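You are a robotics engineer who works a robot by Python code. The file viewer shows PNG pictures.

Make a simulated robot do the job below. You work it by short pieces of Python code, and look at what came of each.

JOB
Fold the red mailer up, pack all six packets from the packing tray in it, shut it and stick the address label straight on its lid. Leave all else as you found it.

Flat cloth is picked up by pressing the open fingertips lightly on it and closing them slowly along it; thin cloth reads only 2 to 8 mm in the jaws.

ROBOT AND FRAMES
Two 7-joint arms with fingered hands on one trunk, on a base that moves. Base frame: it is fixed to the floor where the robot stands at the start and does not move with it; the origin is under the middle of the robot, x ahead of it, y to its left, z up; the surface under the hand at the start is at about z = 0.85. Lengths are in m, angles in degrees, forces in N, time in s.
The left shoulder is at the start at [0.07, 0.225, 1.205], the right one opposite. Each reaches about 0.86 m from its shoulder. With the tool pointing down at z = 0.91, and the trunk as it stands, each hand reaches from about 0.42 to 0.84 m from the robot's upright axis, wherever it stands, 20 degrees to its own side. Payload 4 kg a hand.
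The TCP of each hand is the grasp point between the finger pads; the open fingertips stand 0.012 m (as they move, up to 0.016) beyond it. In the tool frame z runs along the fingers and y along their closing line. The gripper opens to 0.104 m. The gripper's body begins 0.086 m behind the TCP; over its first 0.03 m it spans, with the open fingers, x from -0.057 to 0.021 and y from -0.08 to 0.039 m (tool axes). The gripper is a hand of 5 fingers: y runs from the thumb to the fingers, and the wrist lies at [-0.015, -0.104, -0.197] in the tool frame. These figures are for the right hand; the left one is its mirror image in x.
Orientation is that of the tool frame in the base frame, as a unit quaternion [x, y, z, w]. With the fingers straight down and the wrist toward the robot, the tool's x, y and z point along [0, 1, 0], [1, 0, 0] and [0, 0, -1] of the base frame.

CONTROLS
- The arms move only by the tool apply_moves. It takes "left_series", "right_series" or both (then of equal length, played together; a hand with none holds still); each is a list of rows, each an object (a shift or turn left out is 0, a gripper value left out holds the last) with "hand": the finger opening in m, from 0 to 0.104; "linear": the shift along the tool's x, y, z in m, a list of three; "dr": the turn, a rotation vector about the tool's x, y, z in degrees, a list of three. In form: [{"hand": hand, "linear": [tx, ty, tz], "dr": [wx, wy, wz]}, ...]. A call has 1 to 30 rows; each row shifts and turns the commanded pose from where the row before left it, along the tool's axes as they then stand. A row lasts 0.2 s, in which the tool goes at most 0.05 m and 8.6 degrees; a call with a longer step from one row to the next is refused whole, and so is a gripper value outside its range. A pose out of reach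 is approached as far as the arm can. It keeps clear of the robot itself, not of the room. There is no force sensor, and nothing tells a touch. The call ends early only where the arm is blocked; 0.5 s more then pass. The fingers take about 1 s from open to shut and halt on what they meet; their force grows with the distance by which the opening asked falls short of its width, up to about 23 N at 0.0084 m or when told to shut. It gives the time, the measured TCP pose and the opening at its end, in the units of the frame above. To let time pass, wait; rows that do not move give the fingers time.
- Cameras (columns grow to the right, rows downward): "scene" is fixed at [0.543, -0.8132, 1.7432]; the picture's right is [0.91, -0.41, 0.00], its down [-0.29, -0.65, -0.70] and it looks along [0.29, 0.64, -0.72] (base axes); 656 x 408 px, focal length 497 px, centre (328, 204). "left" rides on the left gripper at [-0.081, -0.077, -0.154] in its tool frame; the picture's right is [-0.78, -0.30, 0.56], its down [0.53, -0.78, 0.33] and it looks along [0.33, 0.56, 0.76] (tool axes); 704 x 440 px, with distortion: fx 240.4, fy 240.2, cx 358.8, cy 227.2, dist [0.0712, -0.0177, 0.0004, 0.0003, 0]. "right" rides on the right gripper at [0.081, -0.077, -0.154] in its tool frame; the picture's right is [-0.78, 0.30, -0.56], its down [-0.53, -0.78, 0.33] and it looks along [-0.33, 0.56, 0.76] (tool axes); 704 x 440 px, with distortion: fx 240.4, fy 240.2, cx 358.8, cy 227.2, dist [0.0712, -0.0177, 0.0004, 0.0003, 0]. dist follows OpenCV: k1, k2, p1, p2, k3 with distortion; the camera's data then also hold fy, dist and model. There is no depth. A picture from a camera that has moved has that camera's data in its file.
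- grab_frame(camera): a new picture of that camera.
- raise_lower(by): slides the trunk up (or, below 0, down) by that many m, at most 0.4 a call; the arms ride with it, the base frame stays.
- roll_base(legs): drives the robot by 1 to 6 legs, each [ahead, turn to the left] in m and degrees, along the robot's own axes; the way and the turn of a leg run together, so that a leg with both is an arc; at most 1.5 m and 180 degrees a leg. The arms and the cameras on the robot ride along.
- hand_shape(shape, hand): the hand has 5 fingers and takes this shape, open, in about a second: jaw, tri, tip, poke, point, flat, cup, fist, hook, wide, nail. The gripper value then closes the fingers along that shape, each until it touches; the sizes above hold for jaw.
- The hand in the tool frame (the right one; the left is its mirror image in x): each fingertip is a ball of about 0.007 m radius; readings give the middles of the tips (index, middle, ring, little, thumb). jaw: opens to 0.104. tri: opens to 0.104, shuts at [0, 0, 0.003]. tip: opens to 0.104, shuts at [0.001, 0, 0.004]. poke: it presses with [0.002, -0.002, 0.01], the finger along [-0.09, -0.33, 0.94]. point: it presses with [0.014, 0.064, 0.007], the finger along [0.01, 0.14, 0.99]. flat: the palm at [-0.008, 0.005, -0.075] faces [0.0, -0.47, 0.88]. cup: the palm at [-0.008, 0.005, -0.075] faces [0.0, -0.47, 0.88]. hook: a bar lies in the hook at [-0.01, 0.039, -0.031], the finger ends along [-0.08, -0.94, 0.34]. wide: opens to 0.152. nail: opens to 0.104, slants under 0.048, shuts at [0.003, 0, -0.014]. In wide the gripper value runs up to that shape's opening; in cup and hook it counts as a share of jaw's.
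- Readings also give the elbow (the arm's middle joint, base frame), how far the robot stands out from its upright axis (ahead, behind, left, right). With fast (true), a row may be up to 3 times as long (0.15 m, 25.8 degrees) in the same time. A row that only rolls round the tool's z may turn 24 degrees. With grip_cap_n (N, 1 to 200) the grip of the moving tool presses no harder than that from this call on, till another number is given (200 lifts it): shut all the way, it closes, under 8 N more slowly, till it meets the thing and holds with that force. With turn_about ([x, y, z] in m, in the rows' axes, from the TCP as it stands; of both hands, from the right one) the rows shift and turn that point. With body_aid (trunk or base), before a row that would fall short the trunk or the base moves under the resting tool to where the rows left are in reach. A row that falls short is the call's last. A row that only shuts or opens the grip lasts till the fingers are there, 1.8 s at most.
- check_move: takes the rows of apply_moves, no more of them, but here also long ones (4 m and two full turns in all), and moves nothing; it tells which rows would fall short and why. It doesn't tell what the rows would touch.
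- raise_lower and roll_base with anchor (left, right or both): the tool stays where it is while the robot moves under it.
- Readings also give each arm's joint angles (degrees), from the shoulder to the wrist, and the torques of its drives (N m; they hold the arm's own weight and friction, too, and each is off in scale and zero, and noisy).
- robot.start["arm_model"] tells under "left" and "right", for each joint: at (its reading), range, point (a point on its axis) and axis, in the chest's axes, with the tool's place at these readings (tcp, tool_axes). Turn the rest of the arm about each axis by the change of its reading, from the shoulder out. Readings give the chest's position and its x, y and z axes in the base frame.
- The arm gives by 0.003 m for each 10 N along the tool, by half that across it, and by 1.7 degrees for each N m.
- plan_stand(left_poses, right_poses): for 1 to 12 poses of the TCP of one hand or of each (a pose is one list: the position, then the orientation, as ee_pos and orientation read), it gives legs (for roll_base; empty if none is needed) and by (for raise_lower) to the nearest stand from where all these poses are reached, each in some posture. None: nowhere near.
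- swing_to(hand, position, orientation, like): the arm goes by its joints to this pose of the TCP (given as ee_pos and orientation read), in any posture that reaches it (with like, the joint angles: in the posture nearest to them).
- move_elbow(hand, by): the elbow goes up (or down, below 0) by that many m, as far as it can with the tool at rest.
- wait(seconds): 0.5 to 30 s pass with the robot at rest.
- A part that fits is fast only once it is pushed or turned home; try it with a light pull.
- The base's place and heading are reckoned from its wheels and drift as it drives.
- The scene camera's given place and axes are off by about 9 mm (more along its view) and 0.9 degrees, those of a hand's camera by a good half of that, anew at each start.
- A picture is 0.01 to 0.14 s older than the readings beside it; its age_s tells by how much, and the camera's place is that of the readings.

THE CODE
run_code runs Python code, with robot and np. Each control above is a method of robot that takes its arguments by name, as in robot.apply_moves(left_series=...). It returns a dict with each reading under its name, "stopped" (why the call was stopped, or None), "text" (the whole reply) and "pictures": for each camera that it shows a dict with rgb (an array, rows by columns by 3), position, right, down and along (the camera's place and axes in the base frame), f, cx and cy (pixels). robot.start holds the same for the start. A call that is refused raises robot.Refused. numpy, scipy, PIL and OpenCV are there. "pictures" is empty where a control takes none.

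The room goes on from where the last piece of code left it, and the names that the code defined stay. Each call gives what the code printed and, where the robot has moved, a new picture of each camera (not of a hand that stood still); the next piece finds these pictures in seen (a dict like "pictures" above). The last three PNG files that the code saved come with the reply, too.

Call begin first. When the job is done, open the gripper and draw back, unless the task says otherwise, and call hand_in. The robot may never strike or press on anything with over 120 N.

Request:
begin()

```text
The code runs in /workdir/runs/start0.
time_s: 0.0
left_ee_pos: [0.4827, 0.253, 1.0717]
left_orientation: [0.707, 0.707, 0.0, 0.0]
left_gripper_width: 0.1037
left_shape: jaw
left_fingertips: [[-0.0061, 0.0575, 0.002], [0.0117, 0.0594, 0.0042], [0.028, 0.0594, -0.0002], [0.0427, 0.0574, -0.0198], [0.0002, -0.0597, 0.0021]]
left_joint angles: [46.4, 45.6, -20.7, 127.9, 50.0, -110.4, 42.7]
left_joint torques: [8.08, 4.81, 2.89, 0.51, -0.75, 0.6, -0.03]
left_elbow: [0.2537, 0.4577, 1.0559]
right_ee_pos: [0.4878, -0.1454, 1.1442]
right_orientation: [0.707, 0.707, 0.0, 0.0]
right_gripper_width: 0.1037
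right_shape: jaw
right_fingertips: [[0.0062, 0.0575, 0.0037], [-0.0112, 0.0593, 0.0035], [-0.0277, 0.059, 0.0001], [-0.0434, 0.0565, -0.0186], [0.0007, -0.0591, 0.0026]]
right_joint angles: [85.3, 41.3, -56.9, 121.8, -115.0, 107.3, -112.5]
right_joint torques: [13.82, -0.62, 5.45, -2.12, -0.74, -0.46, -0.04]
right_elbow: [0.3293, -0.4284, 1.1897]
trunk travel left (down, up): [-0.7, 0.24]
robot x, y, heading: [-0.0007, 0.0006, 0.1]
stands out: [0.564, 0.27, 0.536, 0.507]
chest position: [0.0003, -0.0002, 1.2043]
chest axes: [[1.0, 0.0, -0.0002], [0.0, 1.0, 0.0], [0.0002, 0.0, 1.0]]
at 0 s; pictures: scene, right, left
```

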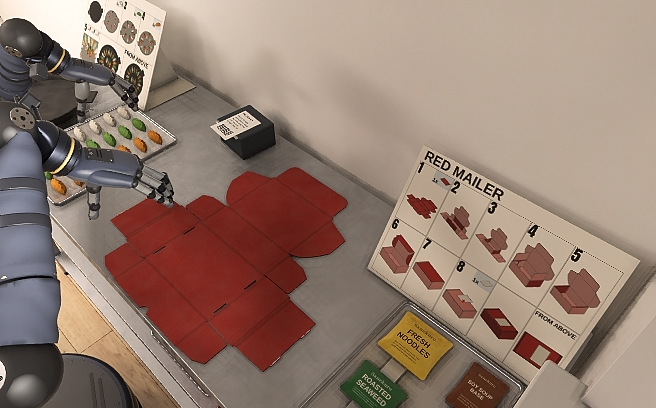

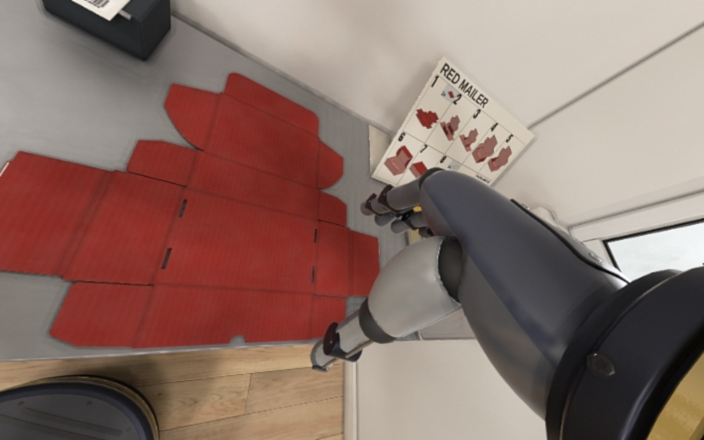

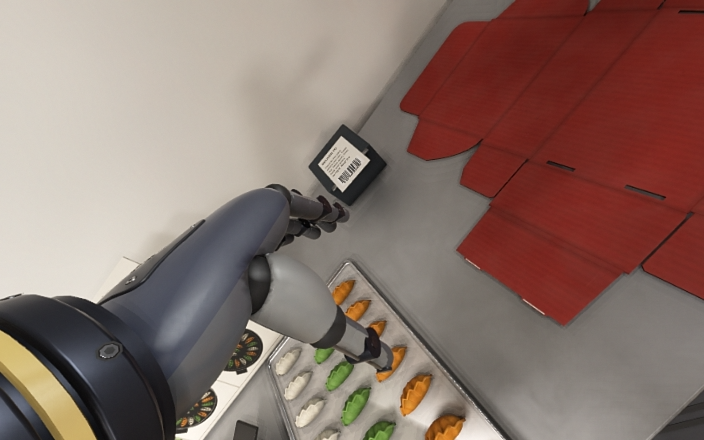

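```python
import numpy as np, cv2, json
from PIL import Image
from scipy.spatial.transform import Rotation as Rot
S=robot.start
print(S.keys())
for k,v in S['pictures'].items():
    print(k,{a:(b if a!='rgb' else b.shape) for a,b in v.items()})
print(S['arm_model'])
def save(img,name,scale=2,box=None):
    im=Image.fromarray(np.asarray(img).astype(np.uint8))
    if box: im=im.crop(box)
    im=im.resize((int(im.width*scale),int(im.height*scale)),Image.LANCZOS)
    im.save(name)
save(S['pictures']['scene']['rgb'],'a.png',2.5)
save(S['pictures']['scene']['rgb'],'b.png',5,(360,135,656,408))
save(S['pictures']['right']['rgb'],'c.png',2.5)
```

```text
dict_keys(['stopped', 'text', 'time_s', 'left_ee_pos', 'left_orientation', 'left_gripper_width', 'left_shape', 'left_fingertips', 'left_joint angles', 'left_joint torques', 'left_elbow', 'right_ee_pos', 'right_orientation', 'right_gripper_width', 'right_shape', 'right_fingertips', 'right_joint angles', 'right_joint torques', 'right_elbow', 'trunk travel left (down, up)', 'robot x, y, heading', 'stands out', 'chest position', 'chest axes', 'pictures', 'arm_model'])
scene {'position': array([ 0.543 , -0.8132,  1.7432]), 'right': array([ 0.9123, -0.4094,  0.    ]), 'down': array([-0.2934, -0.6537, -0.6976]), 'along': array([ 0.2856,  0.6364, -0.7165]), 'f': 497.1, 'cx': 328.0, 'cy': 204.0, 'age_s': 0.071, 'rgb': (408, 656, 3)}
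right {'position': array([ 0.4116, -0.0651,  1.2971]), 'right': array([ 0.2968, -0.7754,  0.5574]), 'down': array([-0.7769, -0.5355, -0.3312]), 'along': array([ 0.5553, -0.3347, -0.7613]), 'f': 240.4, 'cx': 358.8, 'cy': 227.2, 'fy': 240.2, 'dist': array([ 0.0712, -0.0177,  0.0004,  0.0003,  0.    ]), 'model': 'radial', 'age_s': 0.02, 'rgb': (440, 704, 3)}
left {'position': array([0.404 , 0.1715, 1.226 ]), 'right': array([-0.2974, -0.7762, -0.5559]), 'down': array([-0.7769,  0.5352, -0.3317]), 'along': array([ 0.555 ,  0.3332, -0.7622]), 'f': 240.4, 'cx': 358.8, 'cy': 227.2, 'fy': 240.2, 'dist': array([ 0.0712, -0.0177,  0.0004,  0.0003,  0.    ]), 'model': 'radial', 'age_s': 0.038, 'rgb': (440, 704, 3)}
{'left': {'at': [46.4, 45.64, -20.73, 127.94, 49.95, -110.39, 42.66], 'range': [[-66.0, 170.0], [-23.0, 147.0], [-147.0, 147.0], [2.0, 144.0], [-164.0, 164.0], [-115.0, 115.0], [-172.0, 172.0]], 'point': [[0.0698, 0.155, 0.0001], [0.0698, 0.225, 0.0001], [0.1199, 0.2957, -0.0476], [0.2535, 0.4559, -0.1489], [0.3055, 0.4012, -0.0816], [0.3776, 0.2674, 0.0645], [0.4107, 0.2674, 0.0205]], 'axis': [[0.0, -1.0, 0.0], [0.6895, 0.0, 0.7243], [-0.5064, -0.715, 0.482], [0.2402, -0.6539, -0.7175], [-0.3418, 0.6348, -0.693], [-0.5409, -0.7359, -0.4073], [-0.6013, -0.0003, 0.799]], 'slides': [False, False, False, False, False, False, False], 'tcp': [0.4819, 0.2524, -0.1328], 'tool_axes': [[-0.0008, 1.0, -0.0002], [1.0, 0.0008, -0.0007], [-0.0007, -0.0002, -1.0]]}, 'right': {'at': [85.29, 41.31, -56.87, 121.77, -115.03, 107.29, -112.47], 'range': [[-66.0, 170.0], [-23.0, 147.0], [-147.0, 147.0], [2.0, 144.0], [-164.0, 164.0], [-115.0, 115.0], [-172.0, 172.0]], 'point': [[0.0698, -0.155, 0.0001], [0.0698, -0.225, 0.0001], [0.1439, -0.2904, -0.006], [0.3287, -0.4303, -0.0103], [0.3589,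 -0.3474, 0.0393], [0.3826, -0.1614, 0.1356], [0.4157, -0.1614, 0.0917]], 'axis': [[0.0, -1.0, 0.0], [-0.082, 0.0, -0.9966], [0.7486, -0.6602, -0.0616], [-0.2909, -0.4105, 0.8642], [0.1125, 0.8824, 0.457], [-0.7378, 0.3822, -0.5564], [0.6021, -0.0001, -0.7984]], 'slides': [False, False, False, False, False, False, False], 'tcp': [0.4871, -0.1464, -0.0616], 'tool_axes': [[0.0, 1.0, -0.0001], [1.0, 0.0, 0.0003], [0.0003, -0.0001, -1.0]]}}
at 0 s; pictures: a.png, b.png, c.png
```

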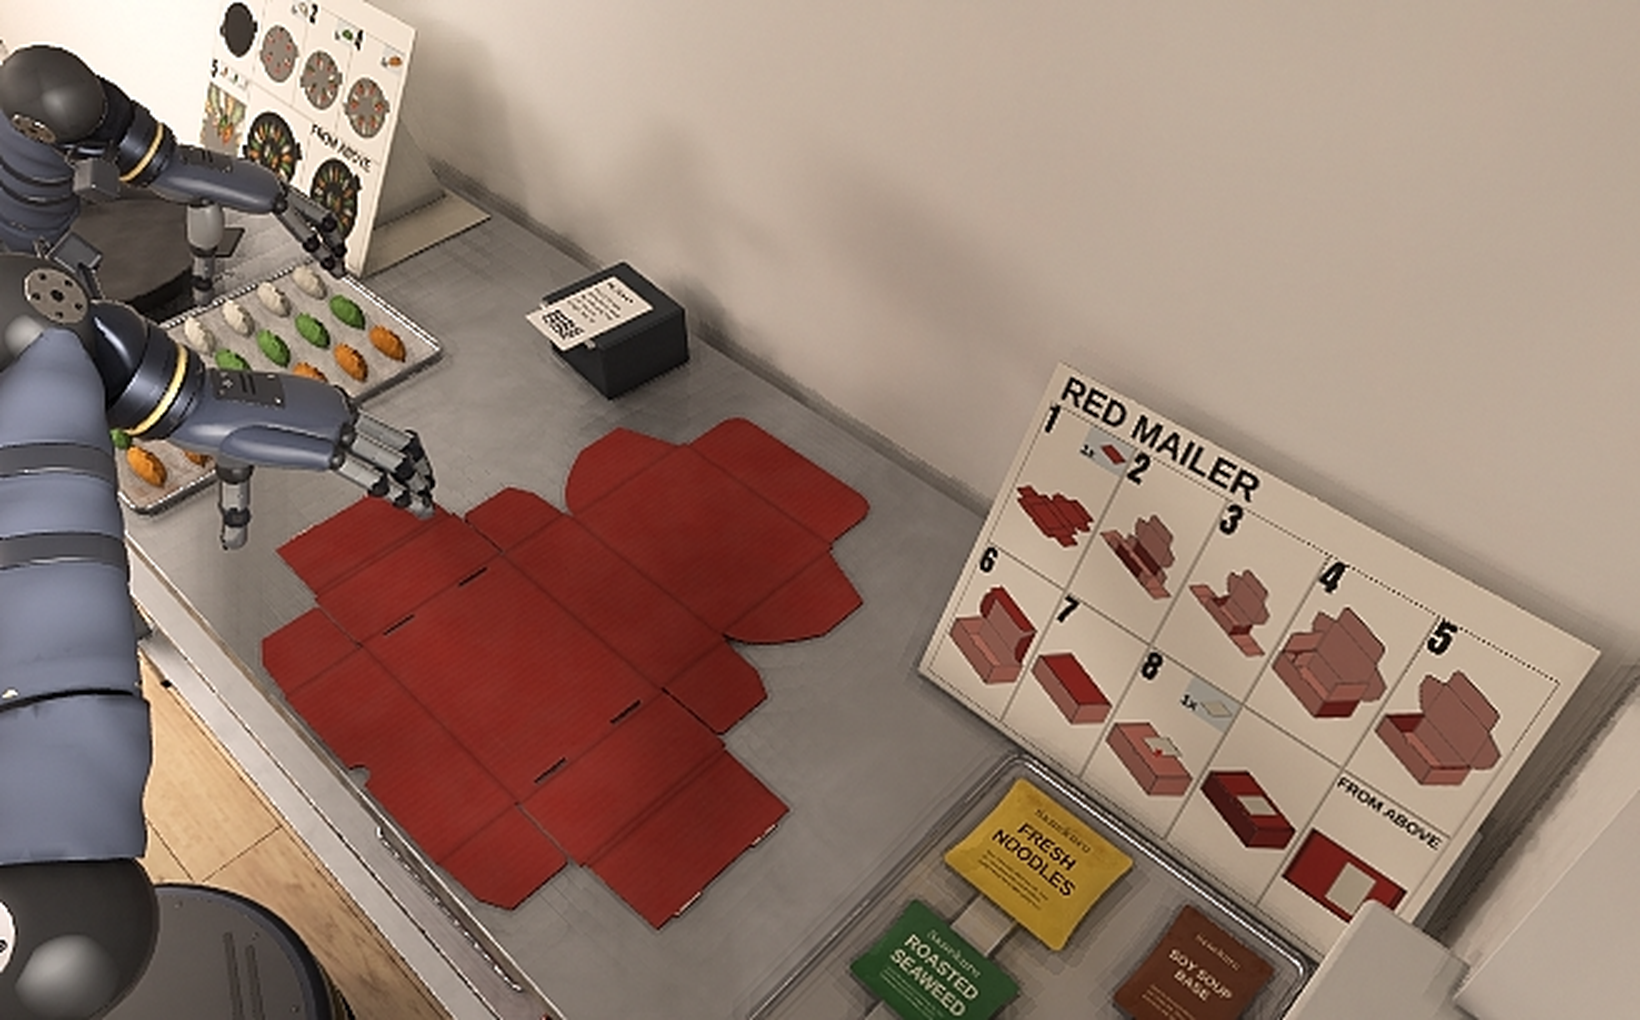

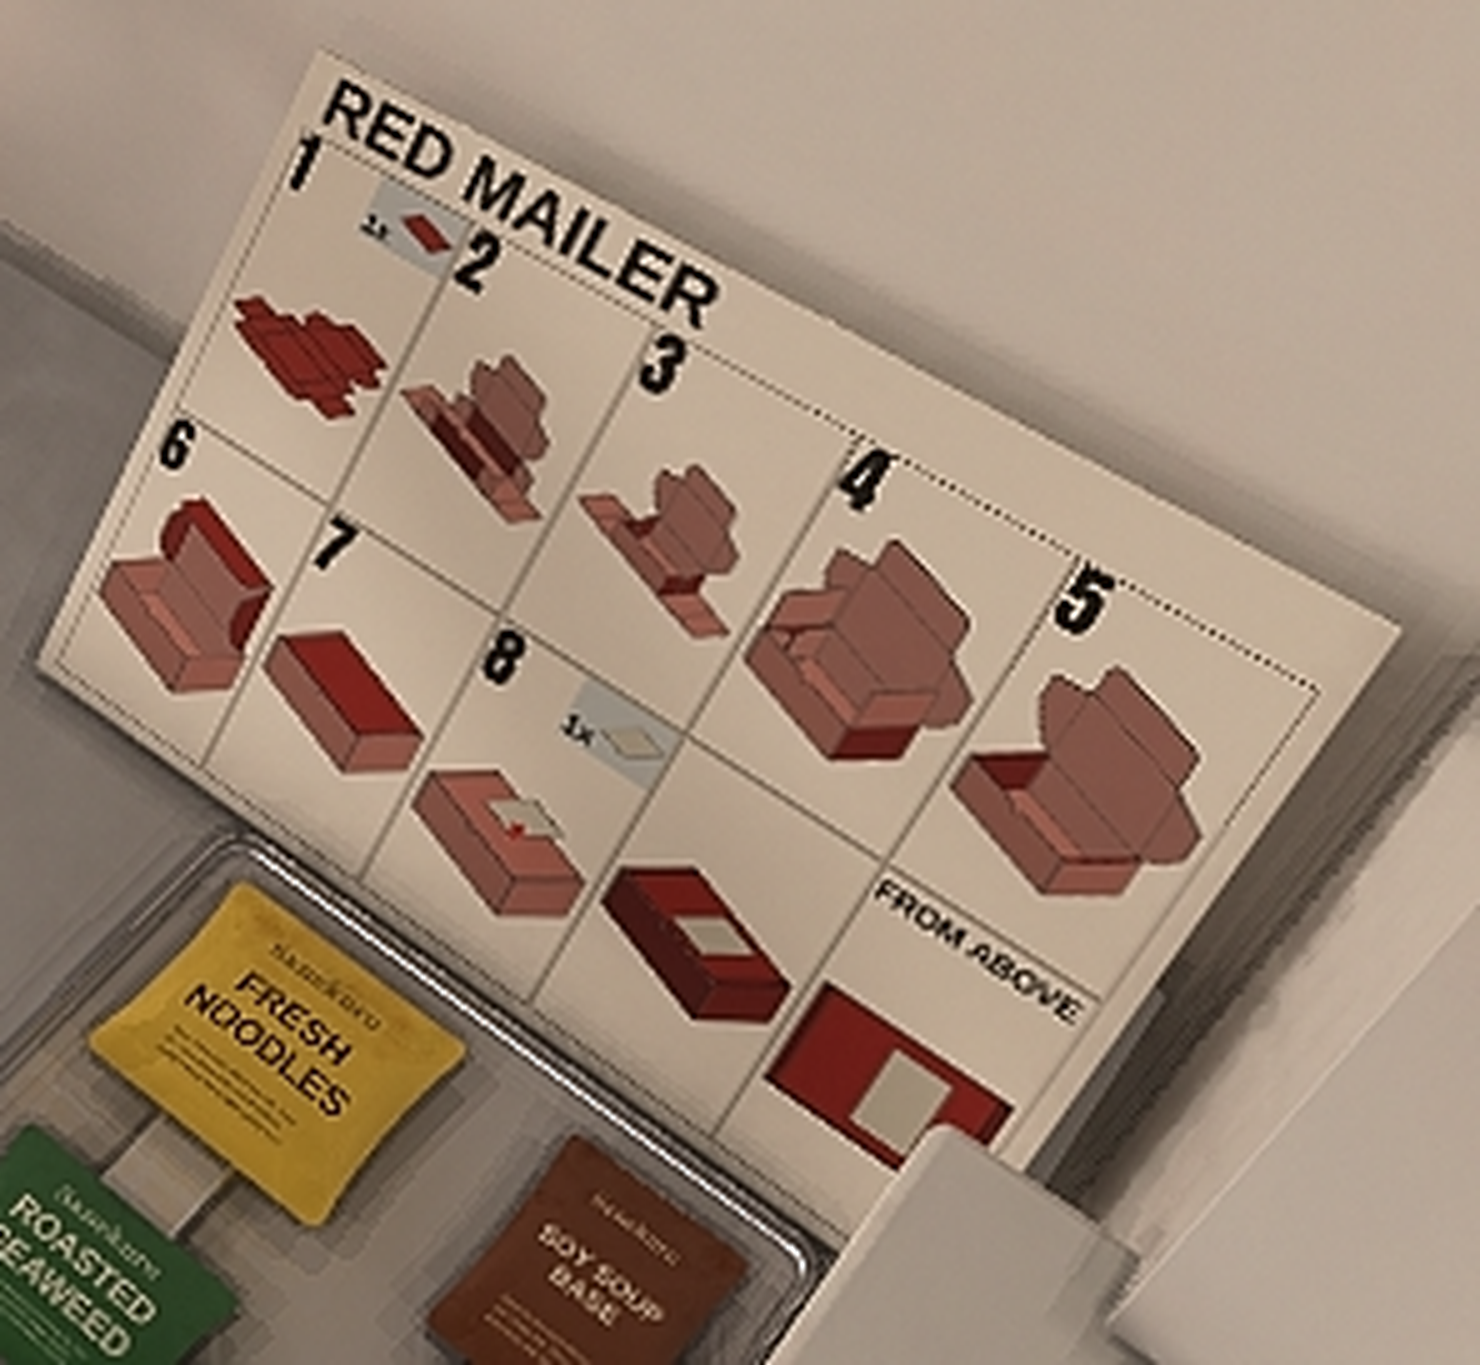

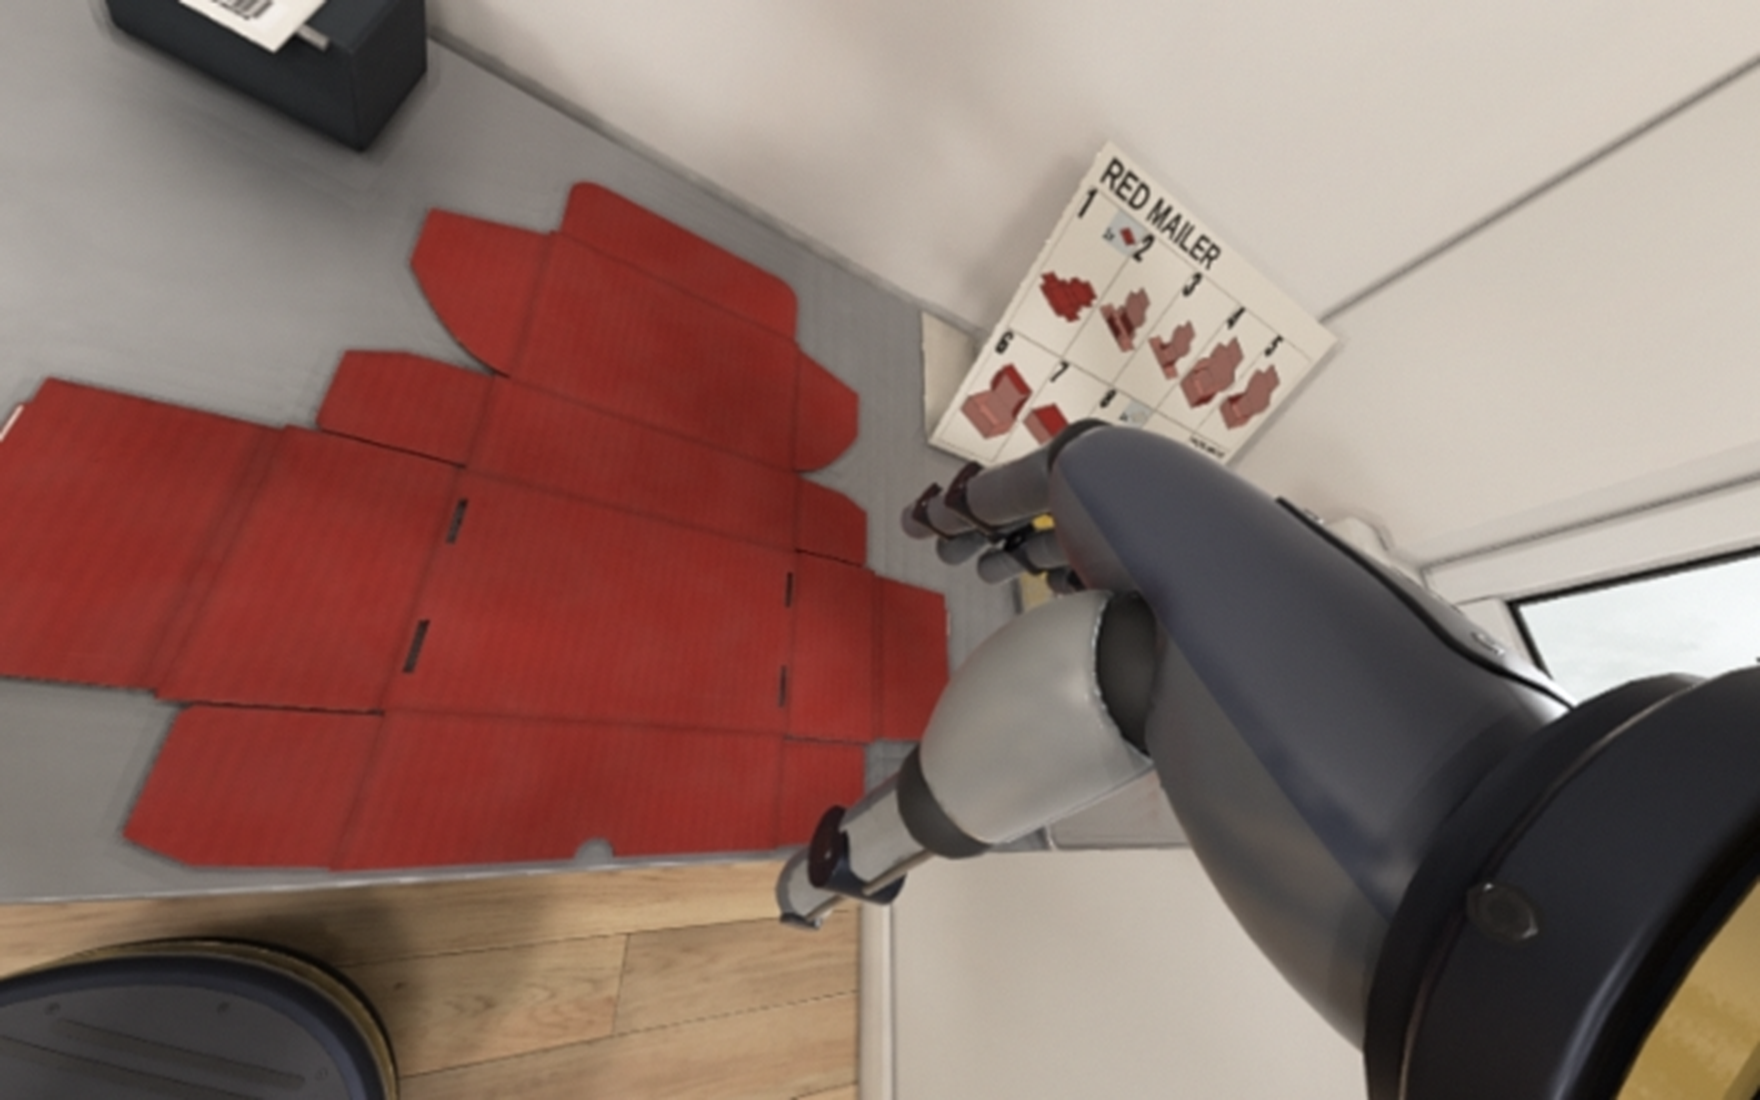

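```python
def camR(c): return np.stack([np.array(c['right']),np.array(c['down']),np.array(c['along'])],0)
def camK(c): return np.array([[c['f'],0,c['cx']],[0,c.get('fy',c['f']),c['cy']],[0,0,1.]])
def proj(c,P):
    P=np.asarray(P,float); sh=P.shape[:-1]; Q=(P.reshape(-1,3)-np.array(c['position']))@camR(c).T
    z=np.where(Q[:,2]>1e-3,Q[:,2],np.nan)
    x=Q[:,0]/z;y=Q[:,1]/z
    if 'dist' in c and c['dist'] is not None:
        k1,k2,p1,p2,k3=c['dist']; r2=x*x+y*y
        r2=np.where(r2>3.6,np.nan,r2)
        f=1+k1*r2+k2*r2**2+k3*r2**3
        x,y=x*f+2*p1*x*y+p2*(r2+2*x*x), y*f+p1*(r2+2*y*y)+2*p2*x*y
    return np.stack([c['f']*x+c['cx'],c.get('fy',c['f'])*y+c['cy']],-1).reshape(sh+(2,))
def ray(c,u,v):
    xd=(u-c['cx'])/c['f']; yd=(v-c['cy'])/c.get('fy',c['f']); x,y=xd,yd
    if 'dist' in c and c['dist'] is not None:
        k1,k2,p1,p2,k3=c['dist']
        for i in range(30):
            r2=x*x+y*y; f=1+k1*r2+k2*r2**2+k3*r2**3
            x,y=(xd-2*p1*x*y-p2*(r2+2*x*x))/f,(yd-p1*(r2+2*y*y)-2*p2*x*y)/f
    d=camR(c).T@np.array([x,y,1.]); return d/np.linalg.norm(d)
def onz(c,u,v,z):
    d=ray(c,u,v);p=np.array(c['position']);return p+d*(z-p[2])/d[2]
def tri(obs):
    A=np.zeros((3,3));b=np.zeros(3)
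    for c,u,v in obs:
        d=ray(c,u,v);M=np.eye(3)-np.outer(d,d);A+=M;b+=M@np.array(c['position'])
    P=np.linalg.solve(A,b)
    return P,[np.round(proj(c,P)-[u,v],1) for c,u,v in obs]
def ortho(c,z,x0,x1,y0,y1,res=0.0006,grid=0.05,name=None):
    xs=np.arange(x1,x0,-res);ys=np.arange(y1,y0,-res)
    X,Y=np.meshgrid(xs,ys,indexing='ij')
    uv=np.nan_to_num(proj(c,np.stack([X,Y,np.full_like(X,z)],-1)),nan=-99).astype(np.float32)
    im=cv2.remap(np.ascontiguousarray(c['rgb']).astype(np.uint8),uv[...,0],uv[...,1],cv2.INTER_CUBIC)
    if grid:
        ov=im.copy()
        for x in np.arange(np.ceil(x0/grid)*grid,x1,grid):
            r=int(round((x1-x)/res));cv2.line(ov,(0,r),(im.shape[1],r),(0,255,255),1)
        for y in np.arange(np.ceil(y0/grid)*grid,y1,grid):
            r=int(round((y1-y)/res));cv2.line(ov,(r,0),(r,im.shape[0]),(0,255,255),1)
        im=cv2.addWeighted(im,0.7,ov,0.3,0)
        for x in np.arange(np.ceil(x0/grid)*grid,x1,grid):
            cv2.putText(im,'%.2f'%x,(2,int((x1-x)/res)-2),0,0.45,(255,255,0),1)
        for y in np.arange(np.ceil(y0/grid)*grid,y1,grid):
            cv2.putText(im,'%.2f'%y,(int((y1-y)/res)+2,12),0,0.45,(255,255,0),1)
    if name: Image.fromarray(im).save(name)
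    return im
P0=S['pictures']
ortho(P0['scene'],0.85,0.3,1.05,-0.75,0.45,res=0.0008,name='a.png')
ortho(P0['right'],0.85,0.3,1.05,-0.75,0.45,res=0.0008,name='b.png')
ortho(P0['left'],0.85,0.3,1.05,-0.75,0.45,res=0.0008,name='c.png')
```

```text
at 0 s; pictures: a.png, b.png, c.png
```

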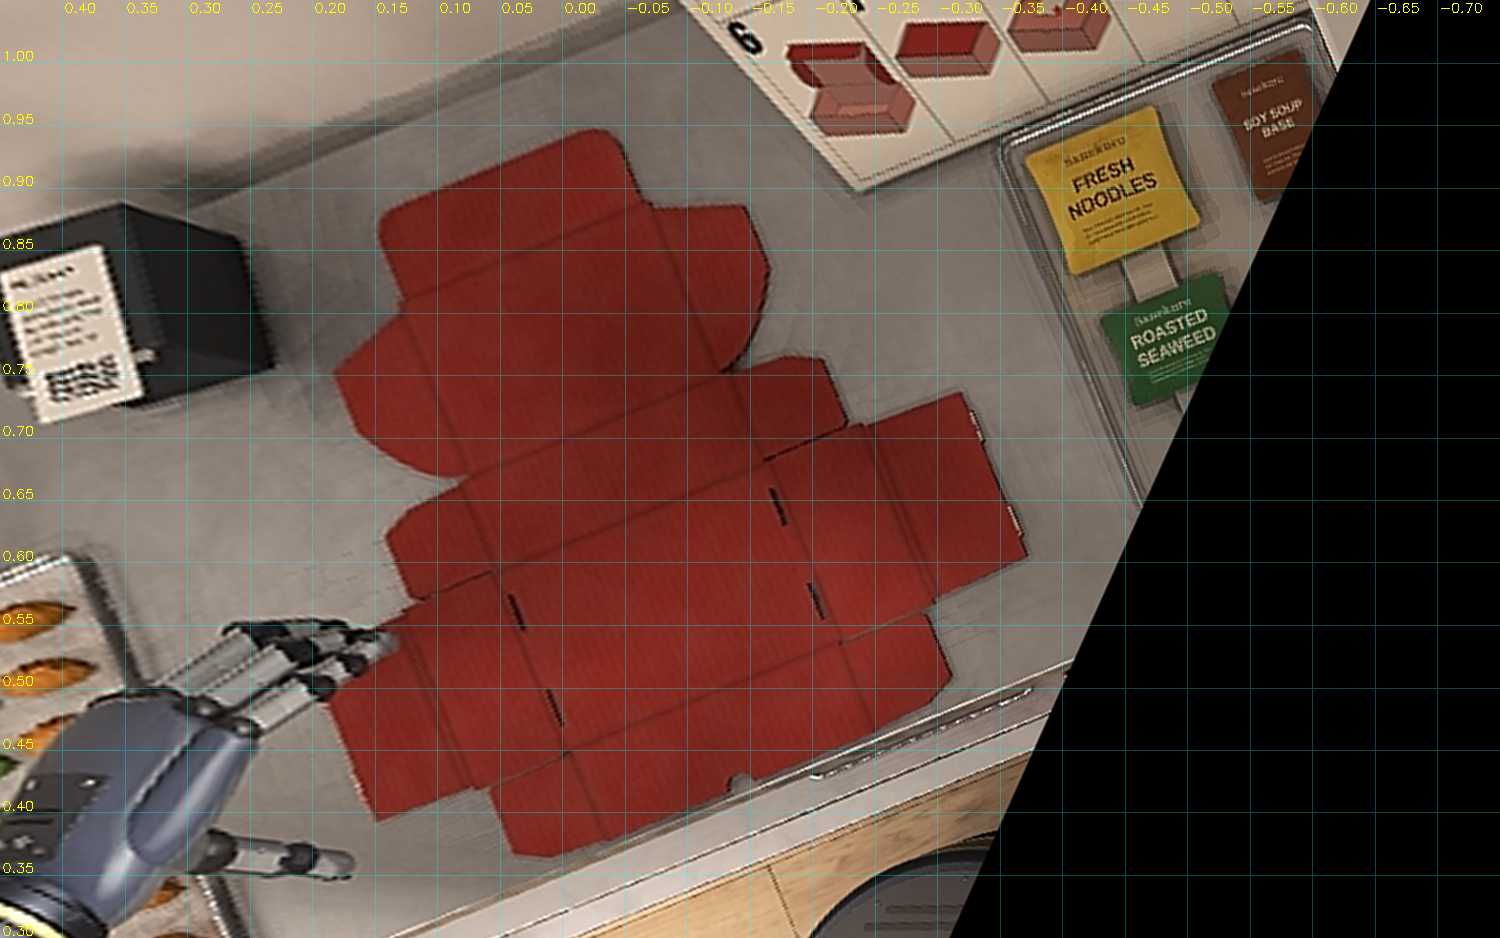

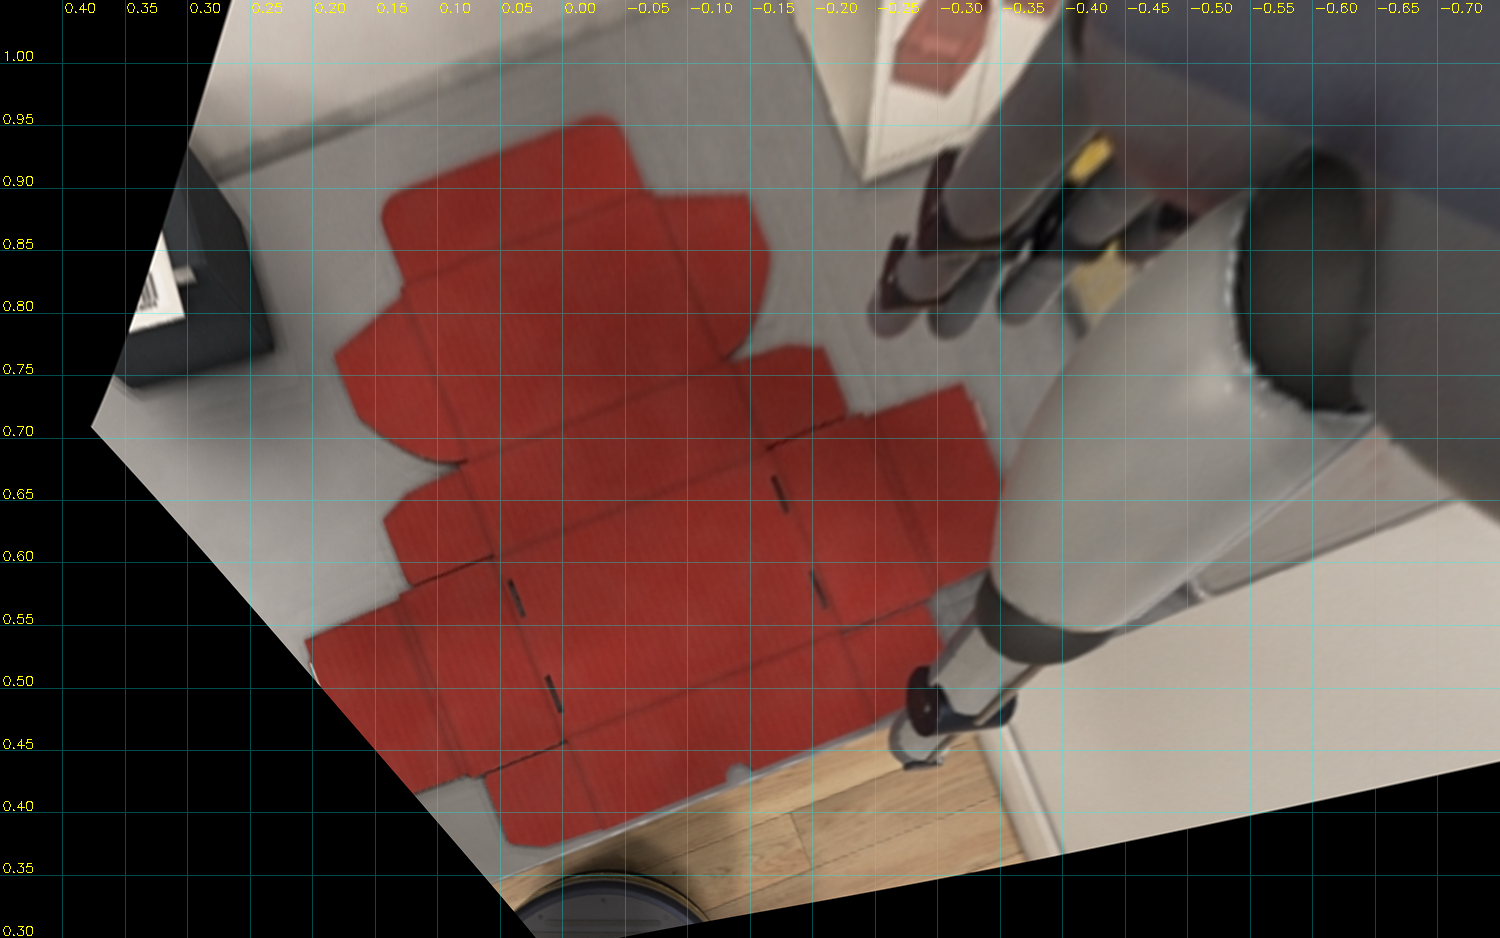

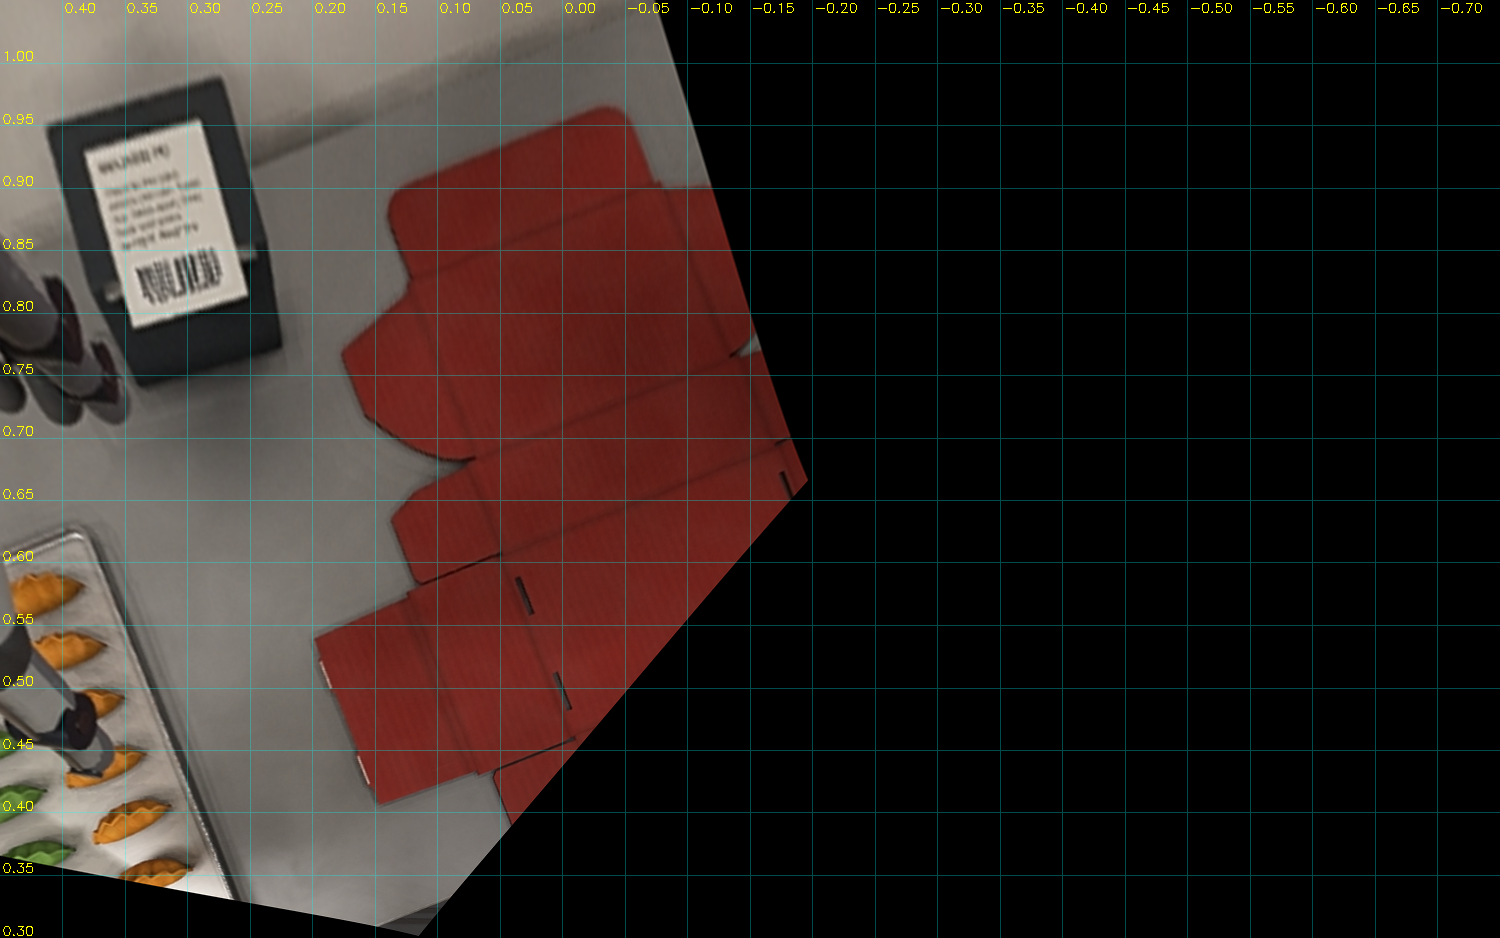

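```python
np.set_printoptions(precision=4,suppress=True,linewidth=160)
a=np.radians(21);U=np.array([np.cos(a),np.sin(a),0]);V=np.array([-np.sin(a),np.cos(a),0])
c=P0['right']
for u,v in [(344,348),(344,400),(344,438),(200,348),(100,355)]:
    p=onz(c,u,v,0);print((u,v),p,p@U,p@V)
for u,v in [(2,361),(300,343),(420,338),(474,338)]:
    p=onz(c,u,v,0.85);print('edge',(u,v),p,p@U,p@V)
for u,v in [(30,380),(80,376),(130,392),(158,430)]:
    p=onz(c,u,v,0.25);print('base',(u,v),p,np.hypot(p[0],p[1]))
print([m for m in dir(robot) if not m.startswith('_')])
import inspect
for m in ['apply_moves','check_move','swing_to','roll_base','raise_lower','hand_shape','plan_stand','grab_frame','move_elbow']:
    try: print(m,inspect.signature(getattr(robot,m)))
    except Exception as e: print(m,e)
```

```text
(344, 348) [ 0.6188 -0.8125 -0.    ] 0.28655135860242437 -0.9802738536812718
(344, 400) [ 0.4061 -0.902   0.    ] 0.055894349714711654 -0.9876632327920069
(344, 438) [ 0.2712 -0.9589  0.    ] -0.09049026702742996 -0.9924017721662248
(200, 348) [ 0.4017 -0.1672  0.    ] 0.3151378569783838 -0.3000905262458359
(100, 355) [0.2946 0.0945 0.    ] 0.30892151351819674 -0.017368770200884513
edge (2, 361) [0.3435 0.0561 0.85  ] 0.3407826324010318 -0.07073234799280803
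edge (300, 343) [ 0.4611 -0.2359  0.85  ] 0.3459569955495329 -0.3854815452521751
edge (420, 338) [ 0.5724 -0.5116  0.85  ] 0.3510177304994231 -0.6827770956703255
edge (474, 338) [ 0.6489 -0.7093  0.85  ] 0.35159731399186395 -0.8947625968884838
base (30, 380) [0.2332 0.1469 0.25  ] 0.27559288955472644
base (80, 376) [0.2652 0.0677 0.25  ] 0.2737515406477457
base (130, 392) [ 0.2602 -0.0543  0.25  ] 0.26582702638199207
base (158, 430) [ 0.1999 -0.1724  0.25  ] 0.26396382797673595
['Refused', 'start']
apply_moves (**given)
check_move (**given)
swing_to (**given)
roll_base (**given)
raise_lower (**given)
hand_shape (**given)
plan_stand (**given)
grab_frame (**given)
move_elbow (**given)
at 0 s; pictures: none, as the robot has not moved
```

```python
from scipy.spatial.transform import Slerp
ST={'r':robot.start}
CMD={}
def upd(r):
    if r is not None and 'left_ee_pos' in r: ST['r']=r
    return r
def meas(h):
    r=ST['r'];return np.array(r[h+'_ee_pos'],float),Rot.from_quat(r[h+'_orientation']).as_matrix()
def sync(h=None):
    for k in ([h] if h else ['left','right']): CMD[k]=meas(k)
sync()
def rows_for(p0,R0,way,n_list,grips=None):
    rows=[];p,R=p0.copy(),R0.copy()
    for j,((p1,R1),n) in enumerate(zip(way,n_list)):
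        pa,Ra=p.copy(),R.copy();rv=Rot.from_matrix(Ra.T@R1).as_rotvec()
        for i in range(1,n+1):
            t=i/n;pn=pa+(np.asarray(p1)-pa)*t;Rn=Ra@Rot.from_rotvec(rv*t).as_matrix()
            row={'linear':[float(x) for x in R.T@(pn-p)],'dr':[float(x) for x in np.degrees(Rot.from_matrix(R.T@Rn).as_rotvec())]}
            if grips is not None and grips[j] is not None: row['hand']=float(grips[j])
            rows.append(row);p,R=pn,Rn
    return rows
def nsteps(p0,R0,way,v,w):
    ns=[];p,R=p0,R0
    for p1,R1 in way:
        ns.append(max(1,int(np.ceil(np.linalg.norm(np.asarray(p1)-p)/v-1e-6)),int(np.ceil(np.degrees(Rot.from_matrix(R.T@R1).magnitude())/w-1e-6))));p,R=np.asarray(p1),R1
    return ns
def normway(h,way):
    if way is None: return None
    if isinstance(way,tuple): way=[way]
    out=[];p,R=CMD[h]
    for w in way:
        p=np.array(w[0],float) if w[0] is not None else p
        R=w[1] if (len(w)>1 and w[1] is not None) else R
        out.append((p,R))
    return out
def status(hs=('left','right')):
    r=ST['r']
    for h in hs:
        p,R=meas(h);pc,Rc=CMD[h]
        print(h,'pos',p,'err mm',np.round((p-pc)*1000,1),'ang %.1f'%np.degrees(Rot.from_matrix(Rc.T@R).magnitude()),'w',r[h+'_gripper_width'],r[h+'_shape'],'q',r[h+'_joint angles'])
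def go(L=None,R=None,v=0.035,w=7.5,gl=None,gr=None,quiet=False,**kw):
    W={'left':normway('left',L),'right':normway('right',R)};G={'left':gl,'right':gr}
    W={k:x for k,x in W.items() if x is not None}
    ns=None
    for h,way in W.items():
        n=nsteps(*CMD[h],way,v,w); ns=n if ns is None else [max(a,b) for a,b in zip(ns,n)]
    rows={}
    for h,way in W.items():
        g=G[h]
        if g is not None and not isinstance(g,(list,tuple)): g=[g]*len(way)
        rows[h]=rows_for(*CMD[h],way,ns,g)
    N=sum(ns);r=None
    for i in range(0,N,30):
        r=upd(robot.apply_moves(**{h+'_series':rows[h][i:i+30] for h in rows},**kw))
        if r['stopped']:
            print('STOPPED:',r['stopped']); sync(); status(W.keys()); return r
    for h in W: CMD[h]=W[h][-1]
    if not quiet: status(W.keys())
    return r
def chk(h,way):
    way=normway(h,way)
    rows=rows_for(*CMD[h],way,[1]*len(way))
    r=robot.check_move(**{h+'_series':rows});print(r['text']);return r
def grip(h,wd,n=1,**kw):
    r=upd(robot.apply_moves(**{h+'_series':[{'hand':float(wd)}]*n},**kw));return r
def shape(h,s):
    r=upd(robot.hand_shape(shape=s,hand=h));print(h,s,r[h+'_fingertips'],r[h+'_gripper_width'],r['stopped']);return r
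def snap(cam):
    r=robot.grab_frame(camera=cam);upd(r);return r['pictures'][cam]
def Rz(d): return Rot.from_euler('z',d,degrees=True).as_matrix()
def Rx(d): return Rot.from_euler('x',d,degrees=True).as_matrix()
def Ry(d): return Rot.from_euler('y',d,degrees=True).as_matrix()
R0=np.array([[0,1,0],[1,0,0],[0,0,-1.]]).T
r=go(L=([0.45,0.28,1.2],Rz(60)@R0),R=([0.47,-0.2,1.2],Rz(-30)@R0))
print(r['text'])
```

```text
left pos [0.4491 0.2786 1.2005] err mm [-0.9 -1.4  0.5] ang 0.4 w 0.1037 jaw q [133.0, 50.6, -103.7, 116.6, 89.9, -115.1, 115.4]
right pos [ 0.4692 -0.2007  1.2009] err mm [-0.8 -0.7  0.9] ang 0.3 w 0.1037 jaw q [110.0, 45.2, -75.0, 118.1, -101.7, 115.9, -85.5]
time_s: 2.1
left_ee_pos: [0.4491, 0.2786, 1.2005]
left_orientation: [0.258, 0.966, -0.003, 0.0]
left_gripper_width: 0.1037
left_shape: jaw
left_fingertips: [[-0.0061, 0.0575, 0.002], [0.0117, 0.0594, 0.0042], [0.028, 0.0594, -0.0002], [0.0427, 0.0574, -0.0198], [0.0002, -0.0597, 0.0021]]
left_joint angles: [133.0, 50.6, -103.7, 116.6, 89.9, -115.1, 115.4]
left_joint torques: [7.25, -3.34, 3.67, -2.77, -1.09, -0.54, -0.06]
left_elbow: [0.2361, 0.4692, 1.3527]
right_ee_pos: [0.4692, -0.2007, 1.2009]
right_orientation: [0.867, 0.498, 0.0, 0.0]
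right_gripper_width: 0.1037
right_shape: jaw
right_fingertips: [[0.0062, 0.0575, 0.0037], [-0.0112, 0.0593, 0.0035], [-0.0277, 0.059, 0.0001], [-0.0434, 0.0565, -0.0186], [0.0007, -0.0591, 0.0026]]
right_joint angles: [110.0, 45.2, -75.0, 118.1, -101.7, 115.9, -85.5]
right_joint torques: [12.6, -3.25, 4.92, -3.45, -0.84, -0.04, -0.04]
right_elbow: [0.2971, -0.4442, 1.2973]
left joints allow a turn about the tool's z of: [240.0, -80.0]
right joints allow a turn about the tool's z of: [280.0, -70.0]
trunk travel left (down, up): [-0.7, 0.24]
robot x, y, heading: [-0.0007, 0.0006, 0.1]
stands out: [0.534, 0.27, 0.537, 0.517]
chest position: [0.0006, -0.0001, 1.2022]
chest axes: [[1.0, 0.0001, 0.0001], [-0.0001, 1.0, 0.0004], [-0.0001, -0.0004, 1.0]]
at 2 s; pictures: scene, right, left
```

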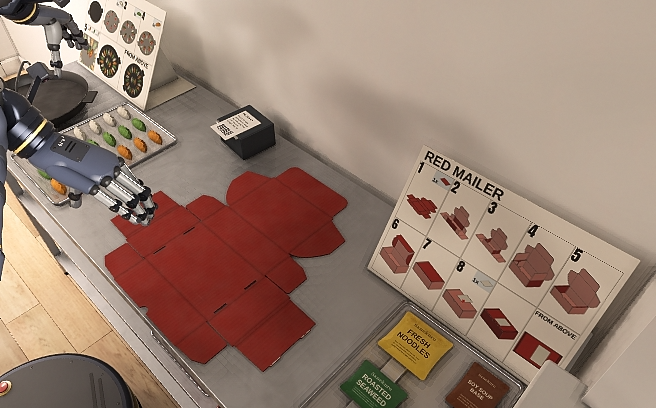

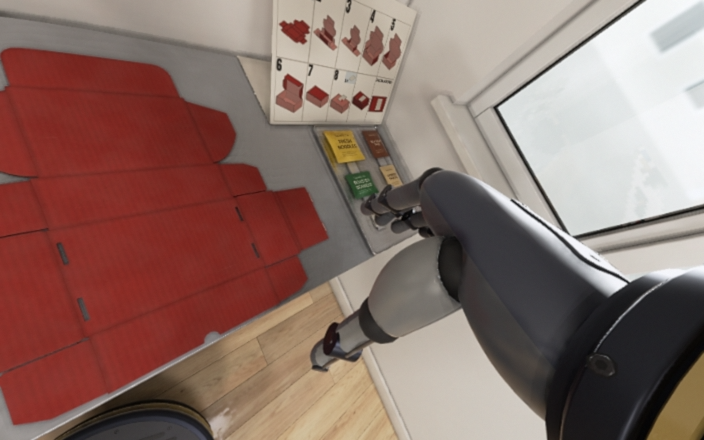

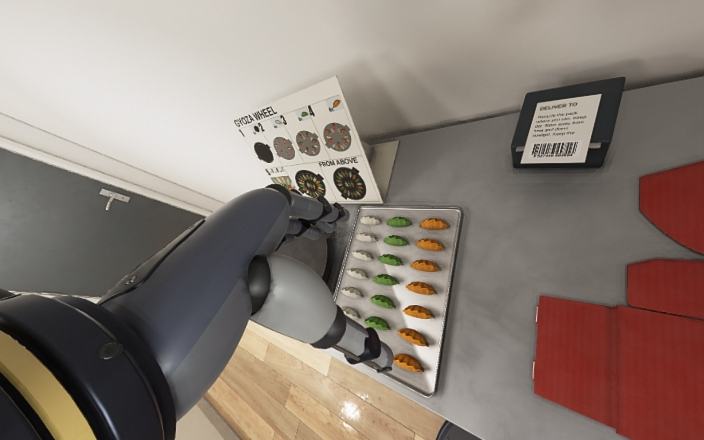

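```python
AM=robot.start['arm_model']
def fk_chest(h,q,jac=False):
    m=AM[h];R=np.eye(3);t=np.zeros(3);ax=[];pt=[]
    for i in range(7):
        a_=np.array(m['axis'][i]);a_/=np.linalg.norm(a_);p_=np.array(m['point'][i])
        ax.append(R@a_);pt.append(R@p_+t)
        Ri=Rot.from_rotvec(a_*np.radians(q[i]-m['at'][i])).as_matrix()
        t=R@(p_-Ri@p_)+t;R=R@Ri
    T=Rot.from_matrix(np.array(m['tool_axes']).T).as_matrix()
    p=R@np.array(m['tcp'])+t;Rt=R@T
    if jac:
        J=np.array([np.r_[np.cross(a_,p-p_),a_] for a_,p_ in zip(ax,pt)]).T
        return p,Rt,J,pt
    return p,Rt
def chest():
    r=ST['r'];return np.array(r['chest position']),np.array(r['chest axes']).T
def fk(h,q,ch=None):
    c,C=ch or chest();p,R=fk_chest(h,q);return c+C@p,C@R
def ik(h,p,R,q0=None,ch=None,iters=80,center=0.02):
    c,C=ch or chest();pt=C.T@(np.asarray(p)-c);Rt=C.T@R
    rg=np.array(AM[h]['range']);q=np.array(q0 if q0 is not None else ST['r'][h+'_joint angles'],float)
    mid=rg.mean(1);half=(rg[:,1]-rg[:,0])/2
    for i in range(iters):
        pp,RR,J,_=fk_chest(h,q,True)
        e=np.r_[pt-pp,0.3*Rot.from_matrix(Rt@RR.T).as_rotvec()];J=J.copy();J[3:]*=0.3
        Ji=J.T@np.linalg.inv(J@J.T+1e-4*np.eye(6))
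        s=(q-mid)/half
        dq=Ji@e+(np.eye(7)-Ji@J)@(-center*10*s**5)*(i<iters-10)
        dq*=min(1,0.3/ (np.abs(dq).max()+1e-9))
        q=np.clip(q+np.degrees(dq),rg[:,0]+0.5,rg[:,1]-0.5)
    pp,RR=fk_chest(h,q)
    return q,np.linalg.norm(pp-pt),np.degrees(Rot.from_matrix(Rt@RR.T).magnitude()),np.min(np.minimum(q-rg[:,0],rg[:,1]-q))
for h in ['left','right']:
    print(fk(h,ST['r'][h+'_joint angles'])[0]-meas(h)[0])
for yaw in [90,120,150]:
  for pit in [0,-30]:
    print(yaw,pit,ik('left',[0.15,0.6,1.15],Rz(yaw)@Ry(pit)@R0))
```

```text
[ 0.0006  0.0011 -0.0016]
[ 0.0008 -0.0009 -0.0026]
90 0 (array([ 74.7716, 140.8983, -55.2063, 128.6841,  78.3108, -95.4354,  78.3626]), np.float64(2.5172027167143304e-16), np.float64(1.2125757507257842e-14), np.float64(6.101665562251753))
90 -30 (array([ 80.2771, 142.5901, -67.0529, 143.5   ,  41.586 , -98.9672,  91.9309]), np.float64(0.036505340645037514), np.float64(6.269795100345582), np.float64(0.5))
120 0 (array([ 51.3561, 141.2616, -49.2995, 124.3615,  87.3924, -98.4766, 111.319 ]), np.float64(1.249000902703301e-16), np.float64(1.2590800069207702e-14), np.float64(5.738435236270362))
120 -30 (array([ 169.5   ,   70.4428,  -99.7454,   75.7653,  113.432 , -114.5   ,  143.562 ]), np.float64(0.4345422969734329), np.float64(106.73684036917459), np.float64(0.5))
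150 0 (array([ 169.5   ,   78.6447,  -76.0168,   71.1737,  128.0661, -114.5   ,  171.5   ]), np.float64(0.44003216736745704), np.float64(110.8852035390739), np.float64(0.5))
150 -30 (array([ 169.5   ,   82.9897, -132.5817,  111.8895,   95.9465, -114.5   ,  159.9806]), np.float64(0.30391798372045314), np.float64(73.22501358831754), np.float64(0.5))
at 2 s; pictures: none, as the robot has not moved
```

```python
chk('left',[([0.3,0.6,1.15],Rz(90)@R0),([0.1,0.68,1.15],Rz(125)@R0)])
r=go(L=[([0.3,0.6,1.15],Rz(90)@R0),([0.1,0.68,1.15],Rz(125)@R0)],v=0.045)
c=snap('left');ortho(c,0,-1.2,0.6,-0.8,1.6,res=0.003,grid=0.2,name='a.png')
```

```text
left hand would fall short: row 1, 2 (row 1: joint 1, 6 at its end (1 is at the shoulder); short by 0.184 m and 15.0 degrees; another posture of the arm reaches the last pose; with body_aid the robot looks for a place from which the rows are in reach)
left fingertips at the last pose, as now bent (base frame): [[0.071, 0.73, 1.147], [0.056, 0.721, 1.146], [0.042, 0.712, 1.15], [0.031, 0.701, 1.169], [0.133, 0.631, 1.148]]
left pos [0.3771 0.4353 1.177 ] err mm [ 277.1 -244.7   27. ] ang 50.5 w 0.1037 jaw q [169.6, 73.0, -143.6, 124.6, 82.8, -115.2, 107.4]
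at 4 s; pictures: scene, left, a.png
```

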